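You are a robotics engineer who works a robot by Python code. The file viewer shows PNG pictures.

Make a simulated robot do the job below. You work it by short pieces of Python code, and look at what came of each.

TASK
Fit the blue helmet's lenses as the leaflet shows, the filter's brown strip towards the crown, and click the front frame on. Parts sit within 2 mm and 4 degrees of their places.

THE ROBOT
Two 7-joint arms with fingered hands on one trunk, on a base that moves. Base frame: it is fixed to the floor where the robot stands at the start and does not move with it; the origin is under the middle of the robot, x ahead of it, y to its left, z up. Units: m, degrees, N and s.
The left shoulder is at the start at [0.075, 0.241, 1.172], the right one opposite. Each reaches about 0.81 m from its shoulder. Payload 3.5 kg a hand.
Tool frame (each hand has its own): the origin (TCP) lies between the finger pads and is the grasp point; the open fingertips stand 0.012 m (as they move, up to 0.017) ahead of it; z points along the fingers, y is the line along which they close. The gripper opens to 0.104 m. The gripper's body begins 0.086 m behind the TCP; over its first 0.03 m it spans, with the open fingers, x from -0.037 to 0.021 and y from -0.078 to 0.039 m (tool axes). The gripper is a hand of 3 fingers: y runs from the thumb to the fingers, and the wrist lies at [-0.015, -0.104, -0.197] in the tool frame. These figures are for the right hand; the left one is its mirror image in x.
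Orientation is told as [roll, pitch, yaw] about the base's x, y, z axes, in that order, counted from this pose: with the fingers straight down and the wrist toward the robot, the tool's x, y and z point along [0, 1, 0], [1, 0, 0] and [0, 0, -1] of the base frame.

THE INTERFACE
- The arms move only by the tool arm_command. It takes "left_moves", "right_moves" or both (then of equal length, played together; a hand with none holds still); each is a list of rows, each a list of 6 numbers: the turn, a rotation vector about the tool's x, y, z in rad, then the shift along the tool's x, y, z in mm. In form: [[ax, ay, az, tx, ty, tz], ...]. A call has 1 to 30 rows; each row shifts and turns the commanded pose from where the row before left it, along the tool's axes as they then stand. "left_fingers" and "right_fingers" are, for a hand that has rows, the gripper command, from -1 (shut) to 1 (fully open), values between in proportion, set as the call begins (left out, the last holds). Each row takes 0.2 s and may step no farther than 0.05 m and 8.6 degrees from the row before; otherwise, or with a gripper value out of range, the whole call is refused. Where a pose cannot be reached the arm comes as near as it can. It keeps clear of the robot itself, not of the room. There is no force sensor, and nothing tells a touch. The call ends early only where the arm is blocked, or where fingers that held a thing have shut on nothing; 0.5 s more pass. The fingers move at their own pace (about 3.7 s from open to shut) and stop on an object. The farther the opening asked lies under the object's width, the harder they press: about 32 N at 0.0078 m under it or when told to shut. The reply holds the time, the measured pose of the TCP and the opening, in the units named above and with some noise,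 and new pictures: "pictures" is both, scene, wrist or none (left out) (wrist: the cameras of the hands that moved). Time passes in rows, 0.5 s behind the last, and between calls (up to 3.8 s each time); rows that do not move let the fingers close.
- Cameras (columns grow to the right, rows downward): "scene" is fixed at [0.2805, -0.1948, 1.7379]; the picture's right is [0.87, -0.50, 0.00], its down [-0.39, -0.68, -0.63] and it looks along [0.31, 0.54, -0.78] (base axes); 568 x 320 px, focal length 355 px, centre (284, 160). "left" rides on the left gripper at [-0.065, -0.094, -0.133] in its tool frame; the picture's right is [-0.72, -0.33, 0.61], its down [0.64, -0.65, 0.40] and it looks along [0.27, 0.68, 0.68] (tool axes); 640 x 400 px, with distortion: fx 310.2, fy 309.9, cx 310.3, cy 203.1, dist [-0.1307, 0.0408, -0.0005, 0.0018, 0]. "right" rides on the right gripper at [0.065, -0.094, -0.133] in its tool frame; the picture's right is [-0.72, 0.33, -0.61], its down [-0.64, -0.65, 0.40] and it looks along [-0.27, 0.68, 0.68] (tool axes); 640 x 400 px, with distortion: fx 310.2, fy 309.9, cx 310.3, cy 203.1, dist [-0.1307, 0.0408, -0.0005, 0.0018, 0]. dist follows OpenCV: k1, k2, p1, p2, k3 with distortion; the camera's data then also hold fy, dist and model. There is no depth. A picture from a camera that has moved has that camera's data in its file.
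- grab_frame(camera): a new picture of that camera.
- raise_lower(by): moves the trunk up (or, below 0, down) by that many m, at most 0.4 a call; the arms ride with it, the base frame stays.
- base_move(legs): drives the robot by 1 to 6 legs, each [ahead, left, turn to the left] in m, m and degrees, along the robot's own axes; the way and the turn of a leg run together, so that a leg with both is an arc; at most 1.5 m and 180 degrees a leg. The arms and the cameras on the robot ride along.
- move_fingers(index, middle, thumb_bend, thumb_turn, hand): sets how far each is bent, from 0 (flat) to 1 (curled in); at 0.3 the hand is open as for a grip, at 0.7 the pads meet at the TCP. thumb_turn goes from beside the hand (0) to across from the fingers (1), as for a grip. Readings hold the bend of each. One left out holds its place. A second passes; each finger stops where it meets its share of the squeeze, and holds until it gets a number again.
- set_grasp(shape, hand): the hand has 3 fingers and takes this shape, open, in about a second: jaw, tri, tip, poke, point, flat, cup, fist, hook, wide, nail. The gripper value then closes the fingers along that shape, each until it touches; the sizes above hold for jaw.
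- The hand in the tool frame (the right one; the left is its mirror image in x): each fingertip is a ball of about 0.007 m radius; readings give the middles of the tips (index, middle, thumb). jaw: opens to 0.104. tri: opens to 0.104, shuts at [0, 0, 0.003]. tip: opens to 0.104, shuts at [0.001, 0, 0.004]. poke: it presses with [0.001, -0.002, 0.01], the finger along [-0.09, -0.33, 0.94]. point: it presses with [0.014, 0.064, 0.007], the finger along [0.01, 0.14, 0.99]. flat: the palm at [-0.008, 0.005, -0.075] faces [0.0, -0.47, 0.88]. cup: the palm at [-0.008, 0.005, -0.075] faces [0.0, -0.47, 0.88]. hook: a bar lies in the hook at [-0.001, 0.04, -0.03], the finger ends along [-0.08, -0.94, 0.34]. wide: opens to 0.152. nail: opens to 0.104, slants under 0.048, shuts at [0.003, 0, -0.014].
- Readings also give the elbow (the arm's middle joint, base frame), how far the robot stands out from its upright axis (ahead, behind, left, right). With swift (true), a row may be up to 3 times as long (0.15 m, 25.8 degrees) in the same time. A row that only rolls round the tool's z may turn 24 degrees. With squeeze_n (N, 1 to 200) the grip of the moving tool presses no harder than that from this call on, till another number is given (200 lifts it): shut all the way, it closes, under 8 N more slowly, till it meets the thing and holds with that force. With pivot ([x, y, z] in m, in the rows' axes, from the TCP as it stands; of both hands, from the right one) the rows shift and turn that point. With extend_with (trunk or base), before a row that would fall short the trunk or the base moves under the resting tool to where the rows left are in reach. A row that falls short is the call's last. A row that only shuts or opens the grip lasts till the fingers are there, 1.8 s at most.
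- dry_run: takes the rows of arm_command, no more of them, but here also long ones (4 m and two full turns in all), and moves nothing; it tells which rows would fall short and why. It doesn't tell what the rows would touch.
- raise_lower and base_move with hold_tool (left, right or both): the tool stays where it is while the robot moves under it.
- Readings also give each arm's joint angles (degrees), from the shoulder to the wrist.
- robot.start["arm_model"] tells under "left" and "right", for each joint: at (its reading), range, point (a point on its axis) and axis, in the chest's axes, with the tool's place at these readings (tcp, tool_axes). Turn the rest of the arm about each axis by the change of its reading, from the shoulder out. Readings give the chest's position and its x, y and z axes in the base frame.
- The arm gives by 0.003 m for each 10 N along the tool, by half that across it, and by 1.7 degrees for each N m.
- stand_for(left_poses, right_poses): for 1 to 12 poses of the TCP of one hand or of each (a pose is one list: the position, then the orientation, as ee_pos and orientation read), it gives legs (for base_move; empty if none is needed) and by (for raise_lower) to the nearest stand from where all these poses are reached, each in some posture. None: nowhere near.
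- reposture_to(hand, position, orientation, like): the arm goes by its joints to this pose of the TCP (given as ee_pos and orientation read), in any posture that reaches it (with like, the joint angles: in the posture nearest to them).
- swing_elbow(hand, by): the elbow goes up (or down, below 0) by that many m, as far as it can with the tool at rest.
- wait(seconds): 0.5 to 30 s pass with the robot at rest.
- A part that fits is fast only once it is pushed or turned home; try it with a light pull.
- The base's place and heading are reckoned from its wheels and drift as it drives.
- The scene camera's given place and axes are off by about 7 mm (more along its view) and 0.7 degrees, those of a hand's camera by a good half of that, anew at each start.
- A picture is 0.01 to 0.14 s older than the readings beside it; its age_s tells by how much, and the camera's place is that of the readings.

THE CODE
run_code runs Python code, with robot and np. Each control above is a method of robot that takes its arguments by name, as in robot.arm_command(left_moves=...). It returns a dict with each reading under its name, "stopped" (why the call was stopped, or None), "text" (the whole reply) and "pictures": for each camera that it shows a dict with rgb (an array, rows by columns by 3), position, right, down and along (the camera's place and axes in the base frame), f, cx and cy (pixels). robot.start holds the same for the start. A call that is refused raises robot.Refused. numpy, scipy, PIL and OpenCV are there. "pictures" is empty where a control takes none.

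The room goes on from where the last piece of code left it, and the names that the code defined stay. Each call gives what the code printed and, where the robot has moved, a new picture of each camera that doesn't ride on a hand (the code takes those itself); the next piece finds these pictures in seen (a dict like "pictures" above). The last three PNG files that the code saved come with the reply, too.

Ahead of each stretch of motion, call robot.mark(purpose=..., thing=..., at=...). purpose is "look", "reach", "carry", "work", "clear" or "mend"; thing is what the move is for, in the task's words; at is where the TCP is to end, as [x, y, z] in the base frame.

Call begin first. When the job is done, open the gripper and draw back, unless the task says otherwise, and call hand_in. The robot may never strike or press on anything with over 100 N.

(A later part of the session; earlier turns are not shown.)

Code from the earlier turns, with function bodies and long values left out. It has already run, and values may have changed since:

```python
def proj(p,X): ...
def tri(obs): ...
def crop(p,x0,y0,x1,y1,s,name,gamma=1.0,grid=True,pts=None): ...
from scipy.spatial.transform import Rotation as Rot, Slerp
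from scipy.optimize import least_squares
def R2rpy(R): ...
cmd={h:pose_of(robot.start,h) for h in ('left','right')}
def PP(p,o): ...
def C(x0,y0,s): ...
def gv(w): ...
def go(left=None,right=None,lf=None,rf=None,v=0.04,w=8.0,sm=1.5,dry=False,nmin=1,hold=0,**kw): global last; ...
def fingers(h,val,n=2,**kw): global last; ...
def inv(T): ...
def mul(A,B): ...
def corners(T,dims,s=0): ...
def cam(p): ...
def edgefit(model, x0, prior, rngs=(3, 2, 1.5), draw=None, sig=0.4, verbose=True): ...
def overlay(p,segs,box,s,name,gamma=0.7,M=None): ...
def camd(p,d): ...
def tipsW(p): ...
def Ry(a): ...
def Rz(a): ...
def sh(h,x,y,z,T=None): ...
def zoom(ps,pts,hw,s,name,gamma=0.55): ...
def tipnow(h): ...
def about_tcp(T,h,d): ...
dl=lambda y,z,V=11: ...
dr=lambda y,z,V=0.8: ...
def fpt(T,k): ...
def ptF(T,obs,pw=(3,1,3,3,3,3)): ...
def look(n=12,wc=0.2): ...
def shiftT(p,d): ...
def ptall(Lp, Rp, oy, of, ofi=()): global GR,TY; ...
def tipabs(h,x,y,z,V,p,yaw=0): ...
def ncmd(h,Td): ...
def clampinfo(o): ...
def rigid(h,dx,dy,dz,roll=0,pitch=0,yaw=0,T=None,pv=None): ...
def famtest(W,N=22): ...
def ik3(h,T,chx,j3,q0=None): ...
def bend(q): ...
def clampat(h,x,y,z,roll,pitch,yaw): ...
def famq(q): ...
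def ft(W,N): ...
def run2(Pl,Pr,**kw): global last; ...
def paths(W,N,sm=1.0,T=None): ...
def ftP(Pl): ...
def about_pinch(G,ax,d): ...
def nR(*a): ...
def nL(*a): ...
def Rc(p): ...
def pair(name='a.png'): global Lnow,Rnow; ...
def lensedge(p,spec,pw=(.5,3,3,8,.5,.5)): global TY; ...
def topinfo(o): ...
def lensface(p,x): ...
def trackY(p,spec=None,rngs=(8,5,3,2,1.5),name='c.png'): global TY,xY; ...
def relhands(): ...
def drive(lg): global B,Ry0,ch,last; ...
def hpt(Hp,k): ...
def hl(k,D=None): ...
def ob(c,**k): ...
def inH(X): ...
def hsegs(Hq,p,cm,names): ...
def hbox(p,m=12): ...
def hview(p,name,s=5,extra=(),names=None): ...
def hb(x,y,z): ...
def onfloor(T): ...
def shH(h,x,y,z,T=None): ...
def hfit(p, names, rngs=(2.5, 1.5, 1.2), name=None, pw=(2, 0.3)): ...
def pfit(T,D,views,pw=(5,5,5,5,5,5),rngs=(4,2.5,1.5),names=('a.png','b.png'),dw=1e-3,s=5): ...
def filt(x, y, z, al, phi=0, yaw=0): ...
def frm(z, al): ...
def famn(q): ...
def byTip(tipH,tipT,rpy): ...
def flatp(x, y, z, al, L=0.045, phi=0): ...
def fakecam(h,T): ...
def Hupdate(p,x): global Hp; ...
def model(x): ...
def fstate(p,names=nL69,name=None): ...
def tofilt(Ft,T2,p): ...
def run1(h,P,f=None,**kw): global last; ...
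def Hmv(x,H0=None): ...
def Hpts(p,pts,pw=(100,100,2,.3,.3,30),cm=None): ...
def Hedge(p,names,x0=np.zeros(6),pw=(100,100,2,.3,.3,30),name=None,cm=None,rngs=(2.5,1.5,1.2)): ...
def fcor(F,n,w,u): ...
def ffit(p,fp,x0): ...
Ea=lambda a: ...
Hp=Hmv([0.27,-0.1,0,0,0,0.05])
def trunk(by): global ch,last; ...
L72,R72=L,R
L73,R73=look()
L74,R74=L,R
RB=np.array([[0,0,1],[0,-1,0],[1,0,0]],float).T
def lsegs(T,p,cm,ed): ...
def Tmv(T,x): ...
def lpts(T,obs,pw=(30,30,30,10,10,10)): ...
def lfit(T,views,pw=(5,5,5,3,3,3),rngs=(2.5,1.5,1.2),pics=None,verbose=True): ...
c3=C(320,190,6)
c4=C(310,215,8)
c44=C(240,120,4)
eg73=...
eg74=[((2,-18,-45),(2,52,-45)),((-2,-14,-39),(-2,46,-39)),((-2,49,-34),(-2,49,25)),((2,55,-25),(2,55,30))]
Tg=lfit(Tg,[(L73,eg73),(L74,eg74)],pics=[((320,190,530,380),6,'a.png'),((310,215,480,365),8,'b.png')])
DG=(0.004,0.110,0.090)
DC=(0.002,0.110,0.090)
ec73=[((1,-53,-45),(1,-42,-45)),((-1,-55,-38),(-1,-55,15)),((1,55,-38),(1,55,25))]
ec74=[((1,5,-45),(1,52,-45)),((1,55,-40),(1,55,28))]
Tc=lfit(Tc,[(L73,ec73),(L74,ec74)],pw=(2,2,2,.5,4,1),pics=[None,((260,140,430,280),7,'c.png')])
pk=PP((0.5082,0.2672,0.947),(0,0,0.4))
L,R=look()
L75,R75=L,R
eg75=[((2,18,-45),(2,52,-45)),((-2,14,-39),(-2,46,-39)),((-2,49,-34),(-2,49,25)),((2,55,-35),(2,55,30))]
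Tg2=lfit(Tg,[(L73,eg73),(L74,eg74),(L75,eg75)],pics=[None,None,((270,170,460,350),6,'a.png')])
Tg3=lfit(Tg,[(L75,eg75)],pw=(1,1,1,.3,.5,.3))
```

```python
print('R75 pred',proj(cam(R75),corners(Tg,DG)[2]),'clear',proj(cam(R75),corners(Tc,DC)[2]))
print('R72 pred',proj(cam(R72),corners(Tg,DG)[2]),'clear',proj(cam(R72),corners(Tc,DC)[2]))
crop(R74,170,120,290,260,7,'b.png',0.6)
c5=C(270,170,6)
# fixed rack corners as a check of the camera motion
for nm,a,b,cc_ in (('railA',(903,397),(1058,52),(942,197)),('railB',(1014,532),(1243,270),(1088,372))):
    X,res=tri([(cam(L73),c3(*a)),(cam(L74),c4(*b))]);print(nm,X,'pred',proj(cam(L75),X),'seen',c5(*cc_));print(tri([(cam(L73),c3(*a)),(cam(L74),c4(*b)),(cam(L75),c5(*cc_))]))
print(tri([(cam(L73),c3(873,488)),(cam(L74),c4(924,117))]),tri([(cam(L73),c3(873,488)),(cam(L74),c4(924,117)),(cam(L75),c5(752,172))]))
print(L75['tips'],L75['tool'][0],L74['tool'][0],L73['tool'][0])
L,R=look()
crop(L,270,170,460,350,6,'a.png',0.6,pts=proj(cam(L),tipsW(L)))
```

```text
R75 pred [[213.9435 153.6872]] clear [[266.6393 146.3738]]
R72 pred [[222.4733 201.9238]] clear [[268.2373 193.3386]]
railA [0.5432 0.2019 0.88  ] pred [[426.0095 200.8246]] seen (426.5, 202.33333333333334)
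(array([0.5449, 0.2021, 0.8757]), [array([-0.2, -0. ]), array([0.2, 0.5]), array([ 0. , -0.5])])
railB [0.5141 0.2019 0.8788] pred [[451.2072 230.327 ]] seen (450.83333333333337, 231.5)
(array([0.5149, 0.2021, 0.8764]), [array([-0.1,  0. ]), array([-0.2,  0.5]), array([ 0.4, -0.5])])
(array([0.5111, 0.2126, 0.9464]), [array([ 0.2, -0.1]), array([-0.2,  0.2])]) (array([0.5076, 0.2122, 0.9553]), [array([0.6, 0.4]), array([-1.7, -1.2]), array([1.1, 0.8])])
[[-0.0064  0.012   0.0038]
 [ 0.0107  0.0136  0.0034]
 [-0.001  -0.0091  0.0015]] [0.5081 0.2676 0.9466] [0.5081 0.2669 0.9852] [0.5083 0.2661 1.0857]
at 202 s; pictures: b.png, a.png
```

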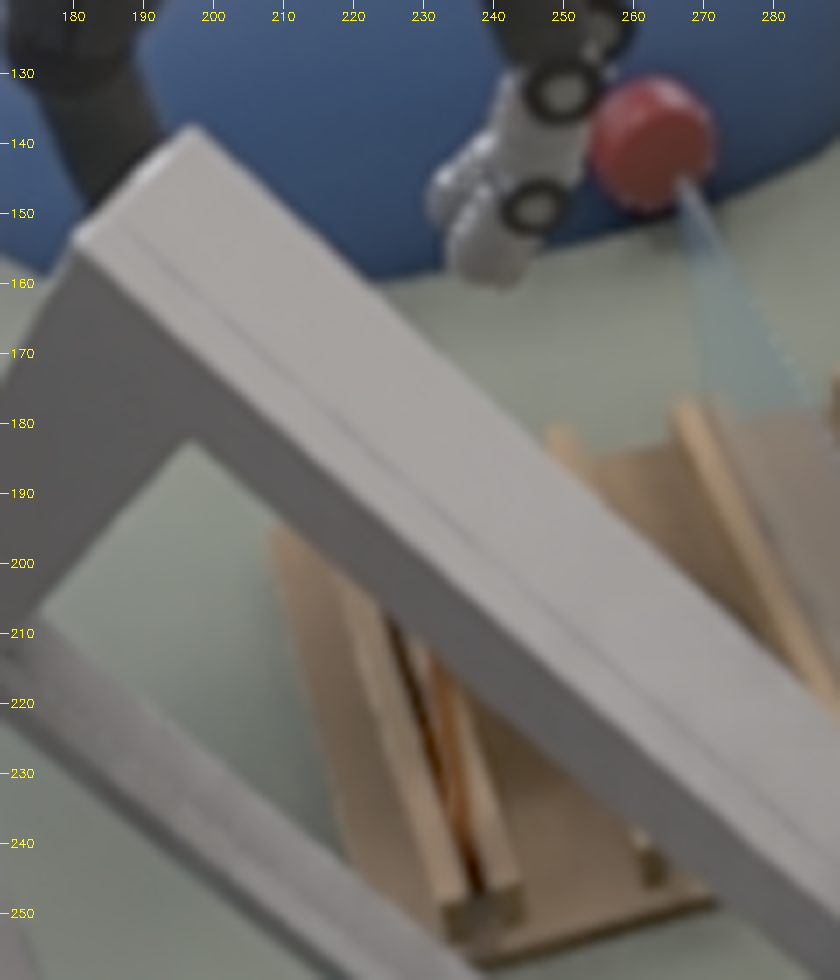

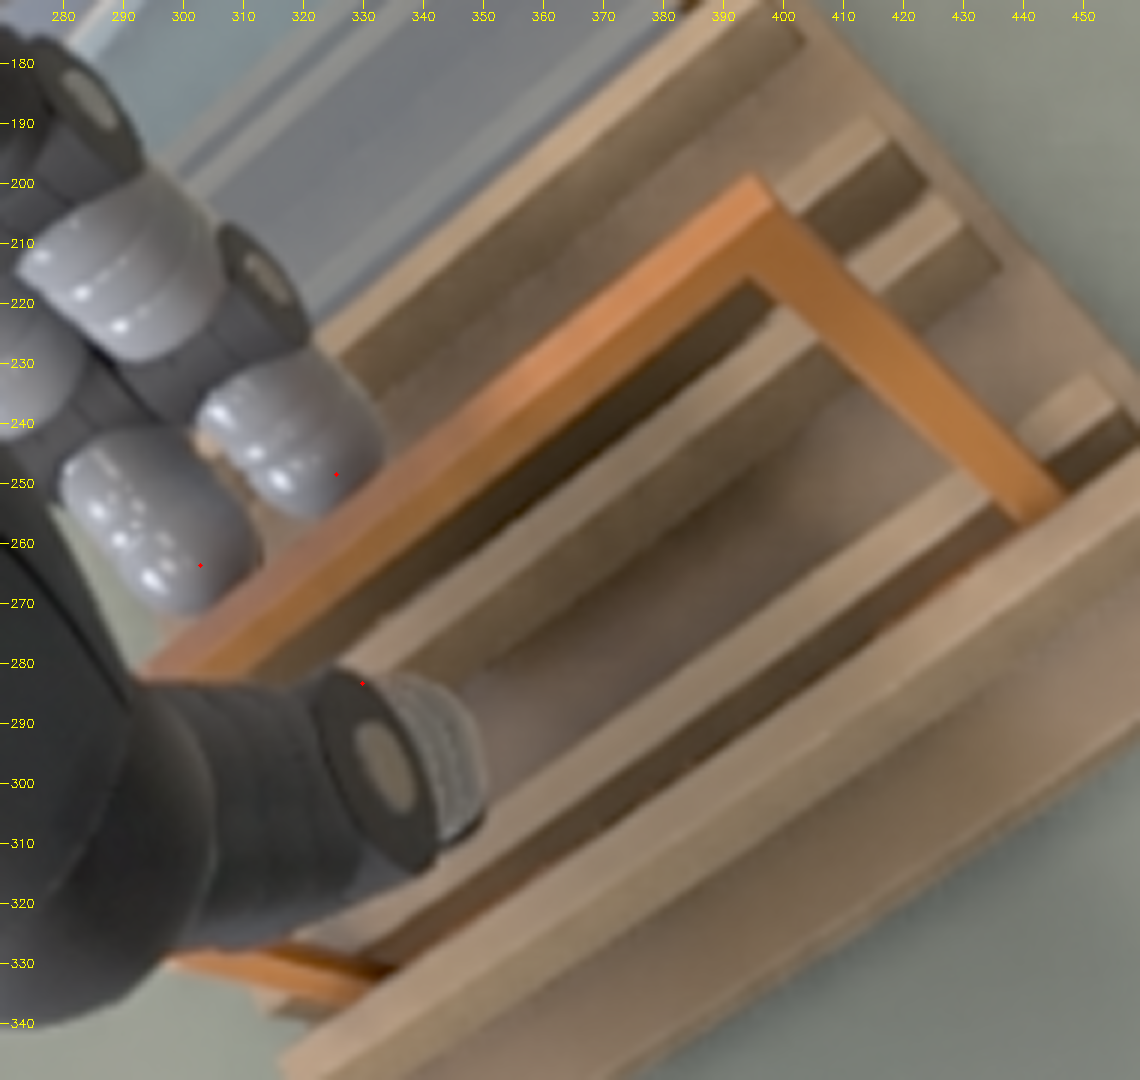

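```python
fingers('left',-1,2,squeeze_n=10)
L,R=look();L76,R76=L,R
Tg3=lfit(Tg,[(L76,eg75)],pw=(2,1,1,.3,2,2),rngs=(4,3,2,1.5),pics=[((270,170,460,350),6,'a.png')])
print(corners(Tg3,DG)[2:].round(4).tolist(),'pads',((tipsW(L)-Tg3[0])@Tg3[1]*1e3).round(1).tolist())
crop(R,170,120,290,260,7,'b.png',0.6)
```

```text
t 203.6 stopped None
  left [0.5077 0.2677 0.9478] [0.2, 0.1, 0.6] err mm [-0.5  0.5  0.8] deg [0.2 0.1 0.2] w 0.0 q [9.5, 0.0, -43.8, 83.9, -17.0, -60.9, 40.8] 
    tips [[-0.006, 0.0059, 0.0037], [0.0103, 0.0072, 0.0029], [0.0008, -0.0083, 0.003]] bend [0.7, 0.7, 0.7, 1.0]
0:23/0.27/0.29 1:26/-1.04/0.81 2:23/0.17/0.23 3:26/-0.29/0.12
fit [-0.92 -0.34 -0.02  0.06 -0.09 -2.1 ] sd [1.1  0.16 0.94 0.22 1.4  0.74]
[[0.5047, 0.323, 0.9483], [0.5095, 0.2131, 0.9474]] pads [[6.7, 6.5, -40.3], [8.6, -9.7, -41.0], [-7.2, -0.8, -41.0]]
at 204 s; pictures: scene, a.png, b.png
```

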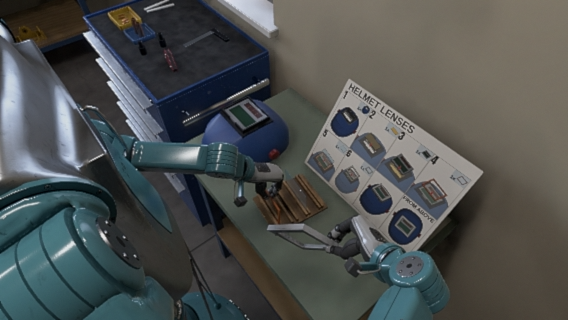

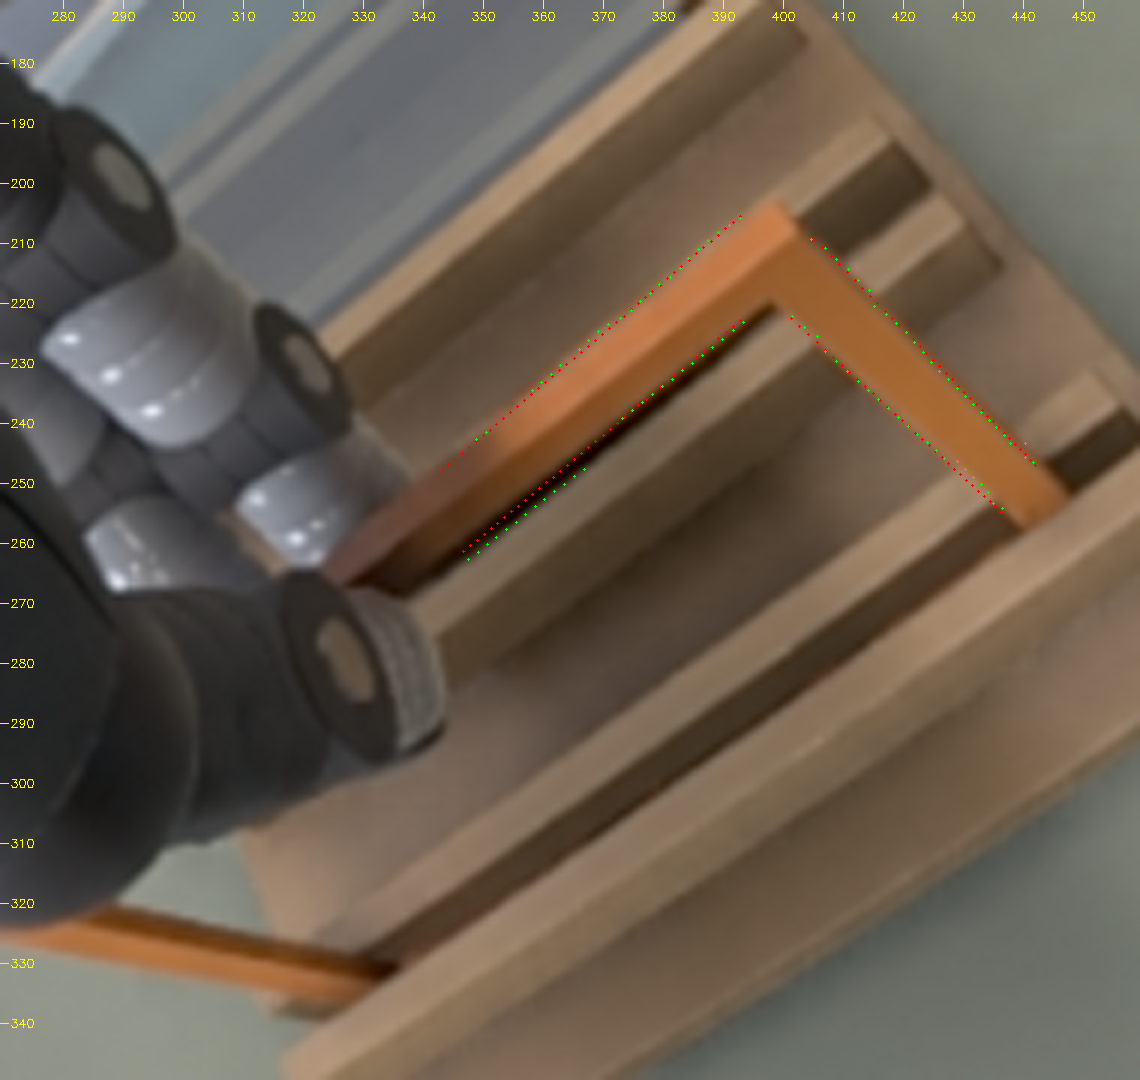

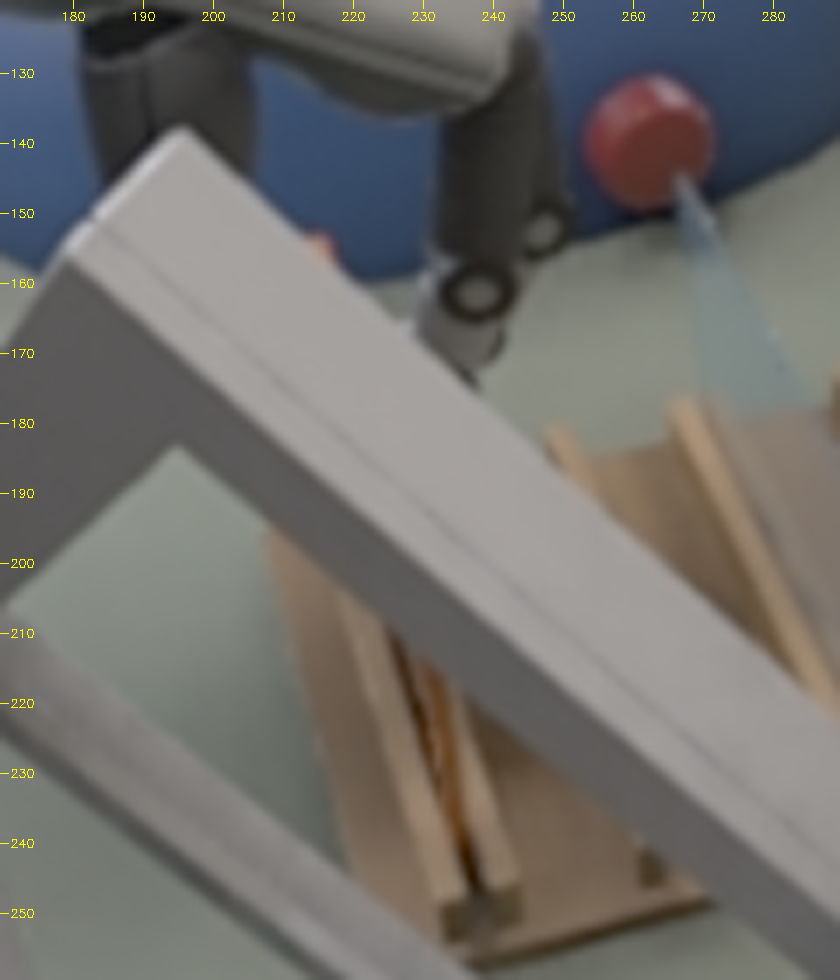

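```python
up=(cmd['left'][0]+[0,0,0.04],cmd['left'][1])
robot.mark(purpose='carry',thing='gasket',at=(Hp[0]+[0.02,0,0.095]).tolist())
go(left=[up],v=0.012)
L,R=look();L77,R77=L,R
crop(L,260,170,500,380,5,'a.png',0.6)
crop(R,170,100,290,260,6,'b.png',0.6)
```

```text
5 rows t 205.1 stopped None
  left [0.5078 0.2673 0.9884] [0.1, 0.1, 0.6] err mm [-0.4  0.1  1.4] deg [0.1 0.1 0.2] w 0.0 q [11.8, 2.9, -46.8, 92.6, -13.5, -69.5, 41.4] 
    tips [[-0.0055, 0.0051, 0.0046], [0.0124, 0.0072, 0.0028], [0.0008, -0.0083, 0.003]] bend [0.7, 0.7, 0.69, 1.0]
at 205 s; pictures: scene, a.png, b.png
```

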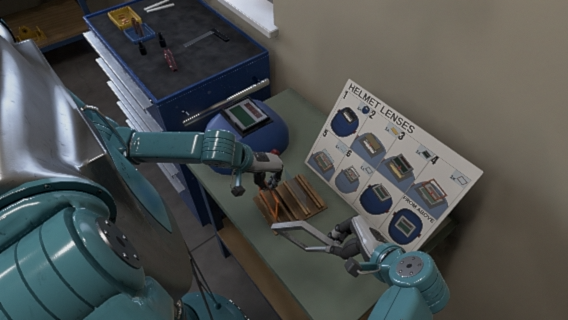

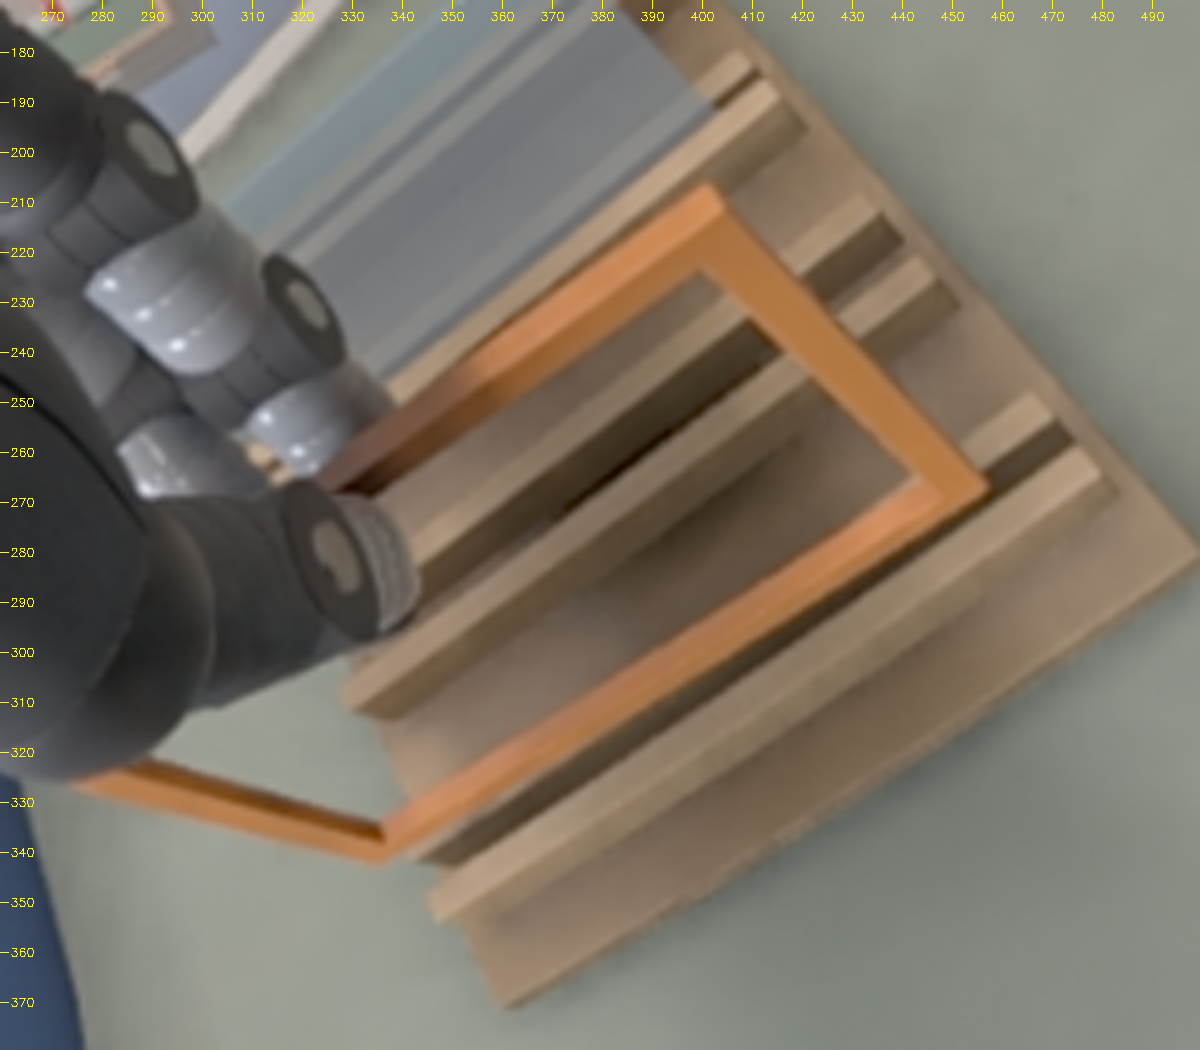

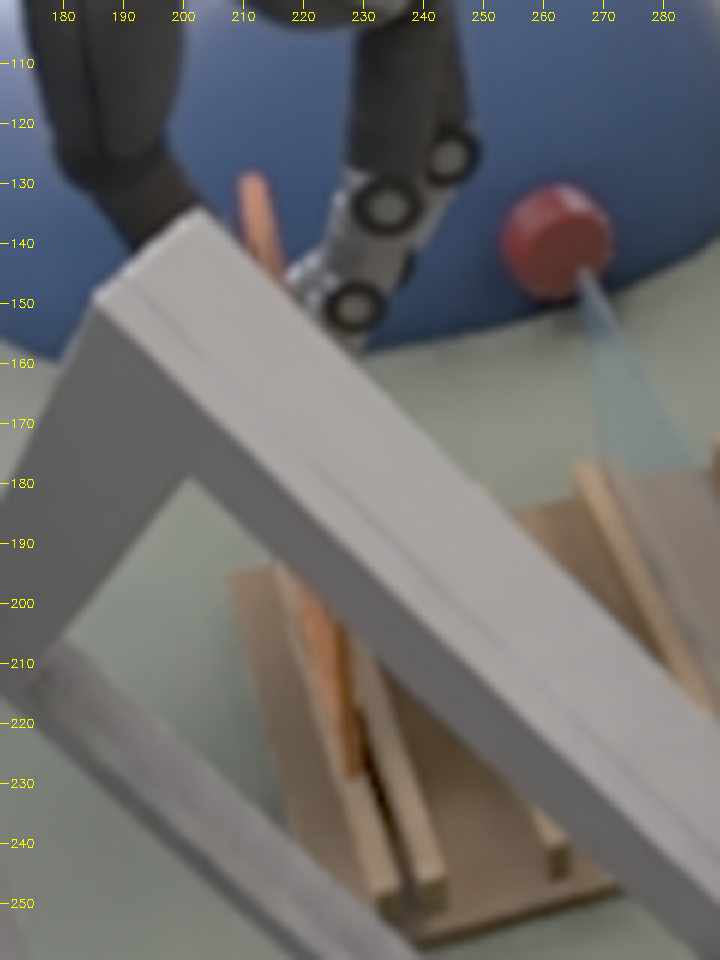

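```python
c7=C(260,170,5)
Tg4=lpts((Tg[0]+[0,0,.04],Tg[1]),[(L,(2,55,-45),c7(708,181)),(L,(-2,48.7,-38.7),c7(700,267)),(L,(-2,55,45),c7(990,488)),(L,(-2,-55,45),c7(380,866)),(L,(2,48.7,38.7),c7(918,477))],pw=(4,2,2,2,5,5))
bw=6.3
egH=[((2,14,-45),(2,52,-45)),((-2,16,-45+bw),(-2,46,-45+bw)),((-2,55-bw,-34),(-2,55-bw,25)),((2,55,-38),(2,55,38)),((-2,-50,45),(-2,50,45)),((2,-42,45-bw),(2,42,45-bw)),((-2,-55,-8),(-2,-55,40)),((2,-55+bw,0),(2,-55+bw,36))]
def gfit(p,T0=None,name='a.png',rngs=(3,2,1.5)):
    global GG
    T0=mul(p['tool'],GG) if T0 is None else T0
    T=lfit(T0,[(p,egH)],pw=(4,2,2,2,5,5),rngs=rngs,pics=[((260,170,500,380),5,name)])
    GG=mul(inv(p['tool']),T);print('in tool',(corners(GG,DG)*1e3).round(1).tolist(),'pads',((tipsW(p)-T[0])@T[1]*1e3).round(1).tolist());return T
Tg4=gfit(L,Tg4)
tg_=mul(flatp(38,0,28,78),inv(GG));print(tg_[0],R2rpy(tg_[1]))
go(left=[PP((0.515,0.30,1.085),(0,-3,2)),PP((0.56,0.45,1.125),(0,-9,6)),tg_+(0.025,)],dry=True)
```

```text
pts [-2.45 -0.86 -0.23  0.65 -3.51  2.32] res [-0.1 -0.5  0.2  0.5 -0.5  0.   0.1 -0.1  0.4 -0. ]
0:34/-0.52/0.15 1:27/0.12/0.09 2:24/0.53/0.38 3:28/-0.24/0.21 4:60/-0.04/0.14 5:55/0.02/0.07 6:20/0.48/0.27 7:15/-0.76/0.21
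fit [ 0.21 -0.26  0.69  0.55 -0.47 -0.45] sd [0.34 0.13 0.68 0.23 0.15 0.22]
in tool [[-52.3, -6.1, 91.6], [57.6, -2.2, 88.8], [55.0, 3.7, -1.0], [-54.9, -0.3, 1.8]] pads [[3.9, 5.6, -41.2], [5.2, -12.4, -42.6], [-9.8, -0.3, -41.7]]
[0.5939 0.5467 1.0902] [ -2.0475 -15.7326   9.7066]
13 rows; DRY: every row is in reach
left fingertips at the last pose, as now bent (base frame): [[0.602, 0.542, 1.089], [0.6, 0.56, 1.09], [0.588, 0.546, 1.086]]
at 205 s; pictures: scene, a.png
```

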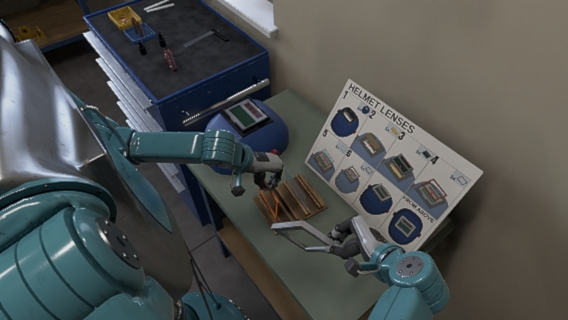

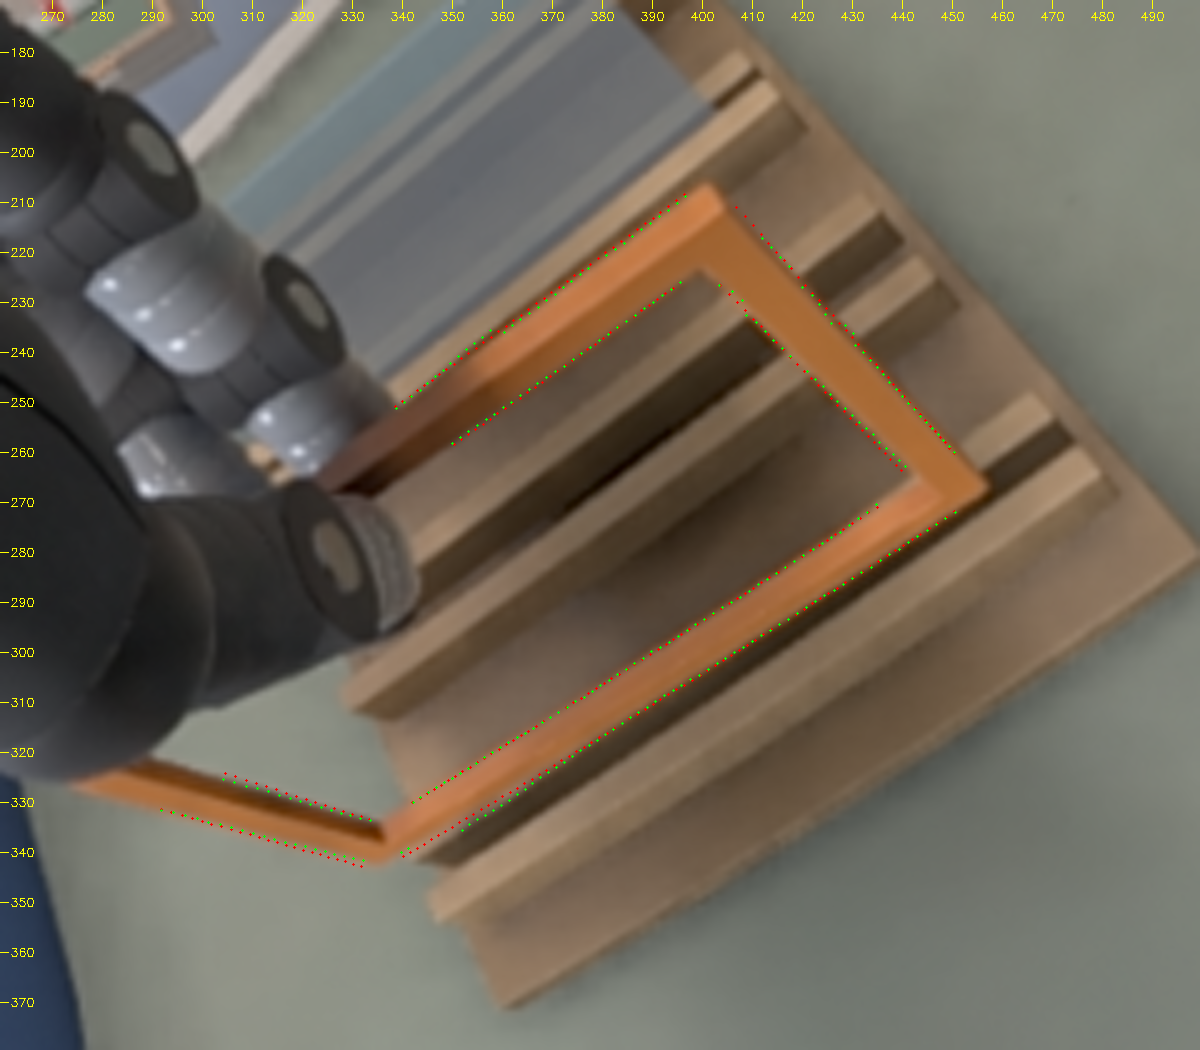

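```python
robot.mark(purpose='carry',thing='gasket',at=tg_[0].tolist())
go(left=[PP((0.515,0.30,1.085),(0,-3,2)),PP((0.56,0.45,1.125),(0,-9,6)),tg_+(0.025,)],v=0.035)
L,R=look();L78,R78=L,R
Tg5=gfit(L,rngs=(5,3,2,1.5));print([inH(c) for c in corners(Tg5,DG)])
crop(L,260,170,540,400,5,'b.png',0.6)
crop(R,190,0,290,100,9,'c.png',0.6)
```

```text
14 rows t 208.4 stopped None
  left [0.5942 0.5473 1.0917] [-2.0, -15.9, 9.3] err mm [0.3 0.6 1.5] deg [ 0.1 -0.2 -0.4] w 0.0 q [15.3, 33.1, -23.6, 102.1, 12.0, -53.4, 33.4] 
    tips [[-0.0055, 0.0051, 0.0046], [0.0124, 0.0072, 0.0028], [0.0008, -0.0083, 0.003]] bend [0.7, 0.7, 0.69, 1.0]
0:36/-0.31/0.01 1:28/0.69/0.01 2:26/0.43/0.35 3:30/-0.26/0.36 4:65/0.10/0.19 5:55/0.01/0.12 6:21/0.29/0.10 7:15/-0.49/0.11
fit [-1.23  0.55 -0.93 -0.09 -0.53  0.17] sd [0.34 0.13 0.65 0.22 0.16 0.23]
in tool [[-52.9, -7.9, 90.5], [57.0, -3.7, 87.8], [54.5, 3.1, -1.9], [-55.3, -1.2, 0.8]] pads [[4.7, 5.1, -40.3], [6.0, -12.9, -41.8], [-9.0, -0.8, -40.7]]
[array([ 36. , -54.4,  29.8]), array([36.9, 55.6, 29.8]), array([ 18.8,  55.7, 118. ]), array([ 17.9, -54.3, 118. ])]
at 208 s; pictures: scene, a.png, b.png, c.png
```

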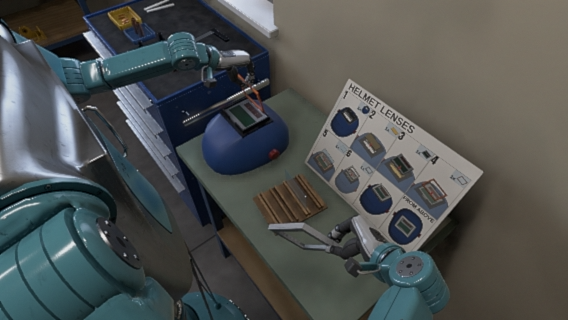

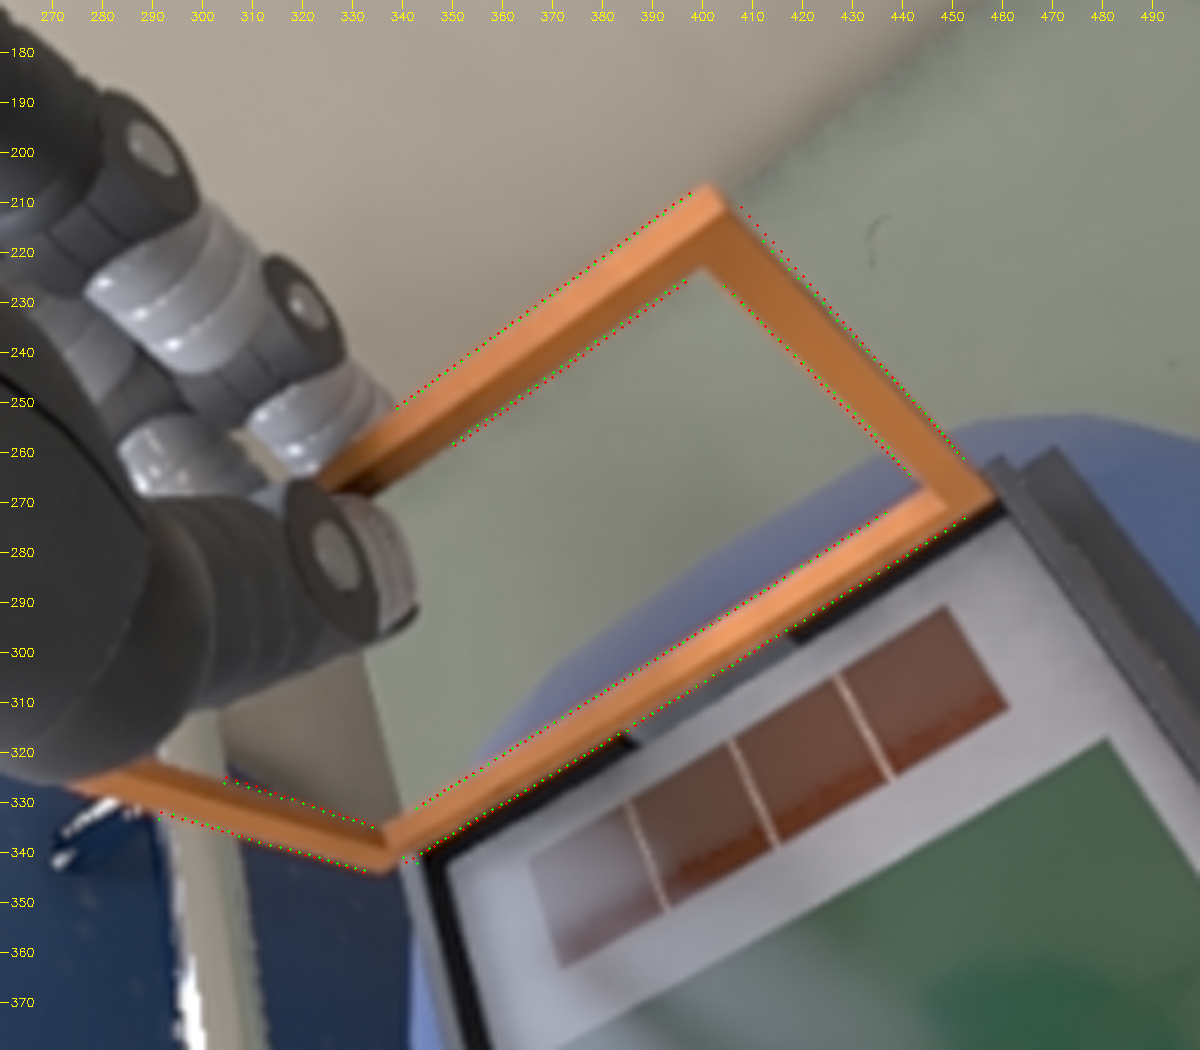

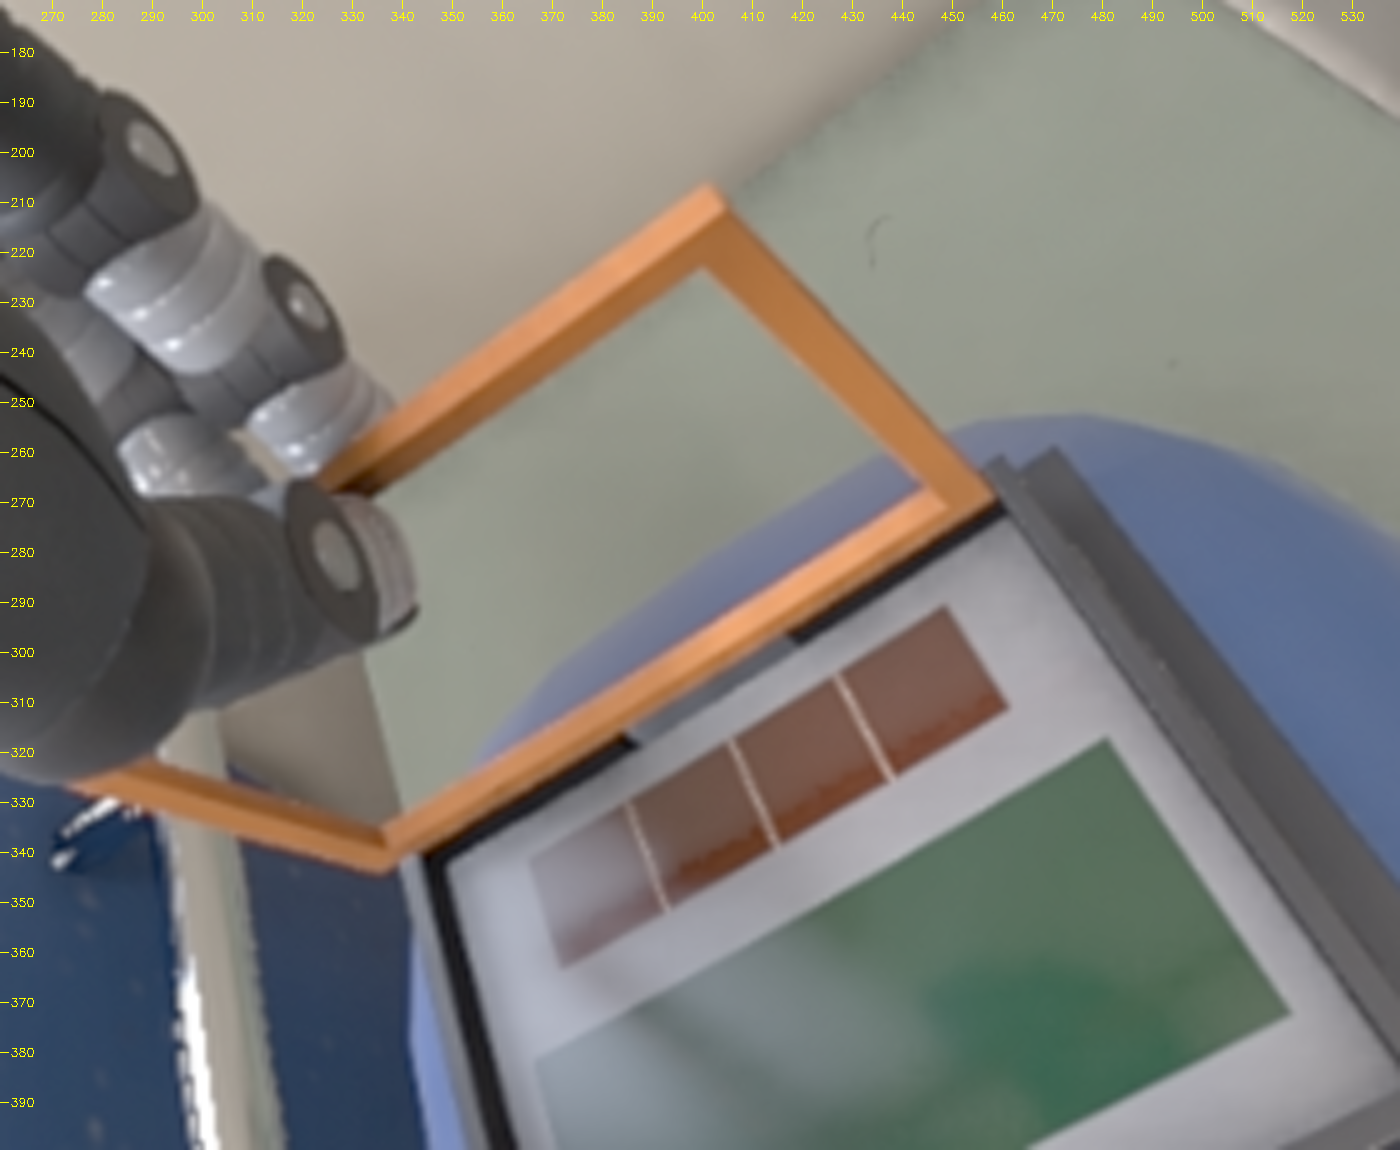

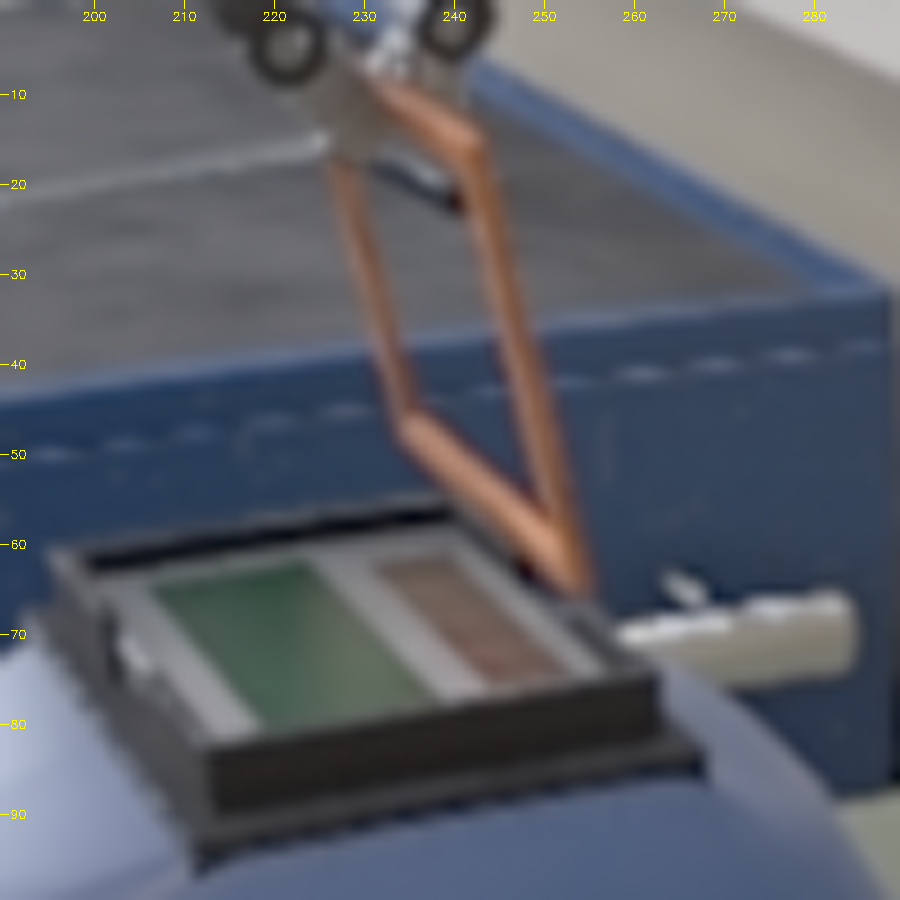

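```python
eHL=[((42,-56.1,14.1),(-40,-56.1,14.1)),((40,56.1,14.1),(0,56.1,14.1)),((54,-66.8,0),(-20,-66.8,0)),((37.6,-36,8),(37.6,20,8)),((17.8,-36,8),(17.8,36,8)),((7.2,-45,8),(7.2,30,8)),((-32.1,-45,8),(-32.1,-14,8)),((5,-48.3,8),(-29,-48.3,8))]
eHR=[((-42,56.1,14.1),(25,56.1,14.1)),((-42,-56.1,14.1),(35,-56.1,14.1)),((-56.7,-60,0),(-56.7,60,0)),((7.2,-35,8),(7.2,42,8)),((-32.1,-35,8),(-32.1,42,8)),((17.8,-33,8),(17.8,33,8)),((-29,47.8,8),(4,47.8,8))]
def egL(t,bw,W=55,U=45):
    h=t/2
    return [((h,14,-U),(h,52,-U)),((-h,16,-U+bw),(-h,46,-U+bw)),((-h,W-bw,-34),(-h,W-bw,25)),((h,W,-38),(h,W,30)),((-h,-50,U),(-h,50,U)),((h,-42,U-bw),(h,42,U-bw)),((-h,-W,-8),(-h,-W,36)),((h,-W+bw,0),(h,-W+bw,36)),((-h,14,-U),(-h,52,-U))]
def egR(t,bw,W=55,U=45):
    h=t/2
    return [((h,W,-40),(h,W,30)),((-h,W-bw,-34),(-h,W-bw,20)),((-h,-W,-5),(-h,-W,35)),((h,-W+bw,-5),(h,-W+bw,32)),((h,10,-U),(h,50,-U)),((h,-42,U-bw),(h,20,U-bw))]
def joint(T,L,R,fL,fR,d0,dp,eL=None,eR=None,rngs=(2.5,1.5,1.2),pw=(4,3,3,2,5,5),pics=True):
    eL=eHL if eL is None else eL;eR=eHR if eR is None else eR
    def model(x):
        Q=Tmv(T,x[:6]);d=np.array(d0)+x[18:];cl=camd(L,x[6:12]);cr=camd(R,x[12:18])
        return lsegs(Hp,L,cl,eL)+lsegs(Q,L,cl,fL(*d))+lsegs(Hp,R,cr,eR)+lsegs(Q,R,cr,fR(*d))
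    pr=np.r_[pw,2,2,2,.3,.3,.3,3,3,3,.4,.4,.4,dp]
    x,sd,M=edgefit(model,np.zeros(len(pr)),lambda x:x/pr,rngs)
    print('obj',x[:6].round(2),sd[:6].round(2),'camL',x[6:12].round(2),'camR',x[12:18].round(2),'dims',(d0+x[18:]).round(2),sd[18:].round(2))
    if pics: overlay(L,model(x),(260,170,540,400),5,'a.png',0.6,M);overlay(R,model(x),(190,0,290,100),9,'c.png',0.6,M)
    return Tmv(T,x[:6]),d0+x[18:]
Tj,dj=joint(Tg5,L,R,egL,egR,[3.6,6.4,55,45],[.6,.6,.5,.5])
print([inH(c) for c in corners(Tj,(0,dj[2]/500,dj[3]/500))])
```

```text
0:12/-0.27/0.09 1:24/0.09/0.06 2:51/-0.02/0.12 3:35/-0.07/0.05 4:47/-0.28/0.04 5:52/-0.14/0.03 6:23/0.34/0.02 7:28/0.12/0.05 0:36/-0.10/0.10 1:28/0.20/0.01 2:26/0.03/0.07 3:31/-0.01/0.08 4:66/-0.17/0.14 5:55/0.20/0.12 6:19/-0.10/0.10 7:15/0.00/0.20 8:37/-0.10/0.01 0:15/0.14/0.08 1:20/-0.25/0.09 2:13/0.43/0.16 3:9/0.11/0.02 4:9/-0.08/0.01 5:8/-0.11/0.05 6:3/-0.15/0.00 0:17/-0.05/0.12 1:14/-0.73/0.10 2:10/0.39/0.25 3:9/0.04/0.10 4:4/0.02/0.05 5:7/0.22/0.09
obj [-1.55  1.16 -2.3  -0.74  0.03  0.58] [0.41 0.42 0.64 0.29 0.38 0.22] camL [ 0.89 -1.53  0.11 -0.37 -0.03 -0.06] camR [ 0.18 -2.44  2.53 -0.1  -0.14 -0.19] dims [ 4.02  5.5  54.7  44.45] [0.13 0.13 0.29 0.41]
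[array([ 33.2, -55.8,  32.9]), array([35.5, 53.6, 31.7]), array([ 17.6,  54.8, 118.8]), array([ 15.4, -54.6, 119.9])]
at 208 s; pictures: a.png, c.png
```

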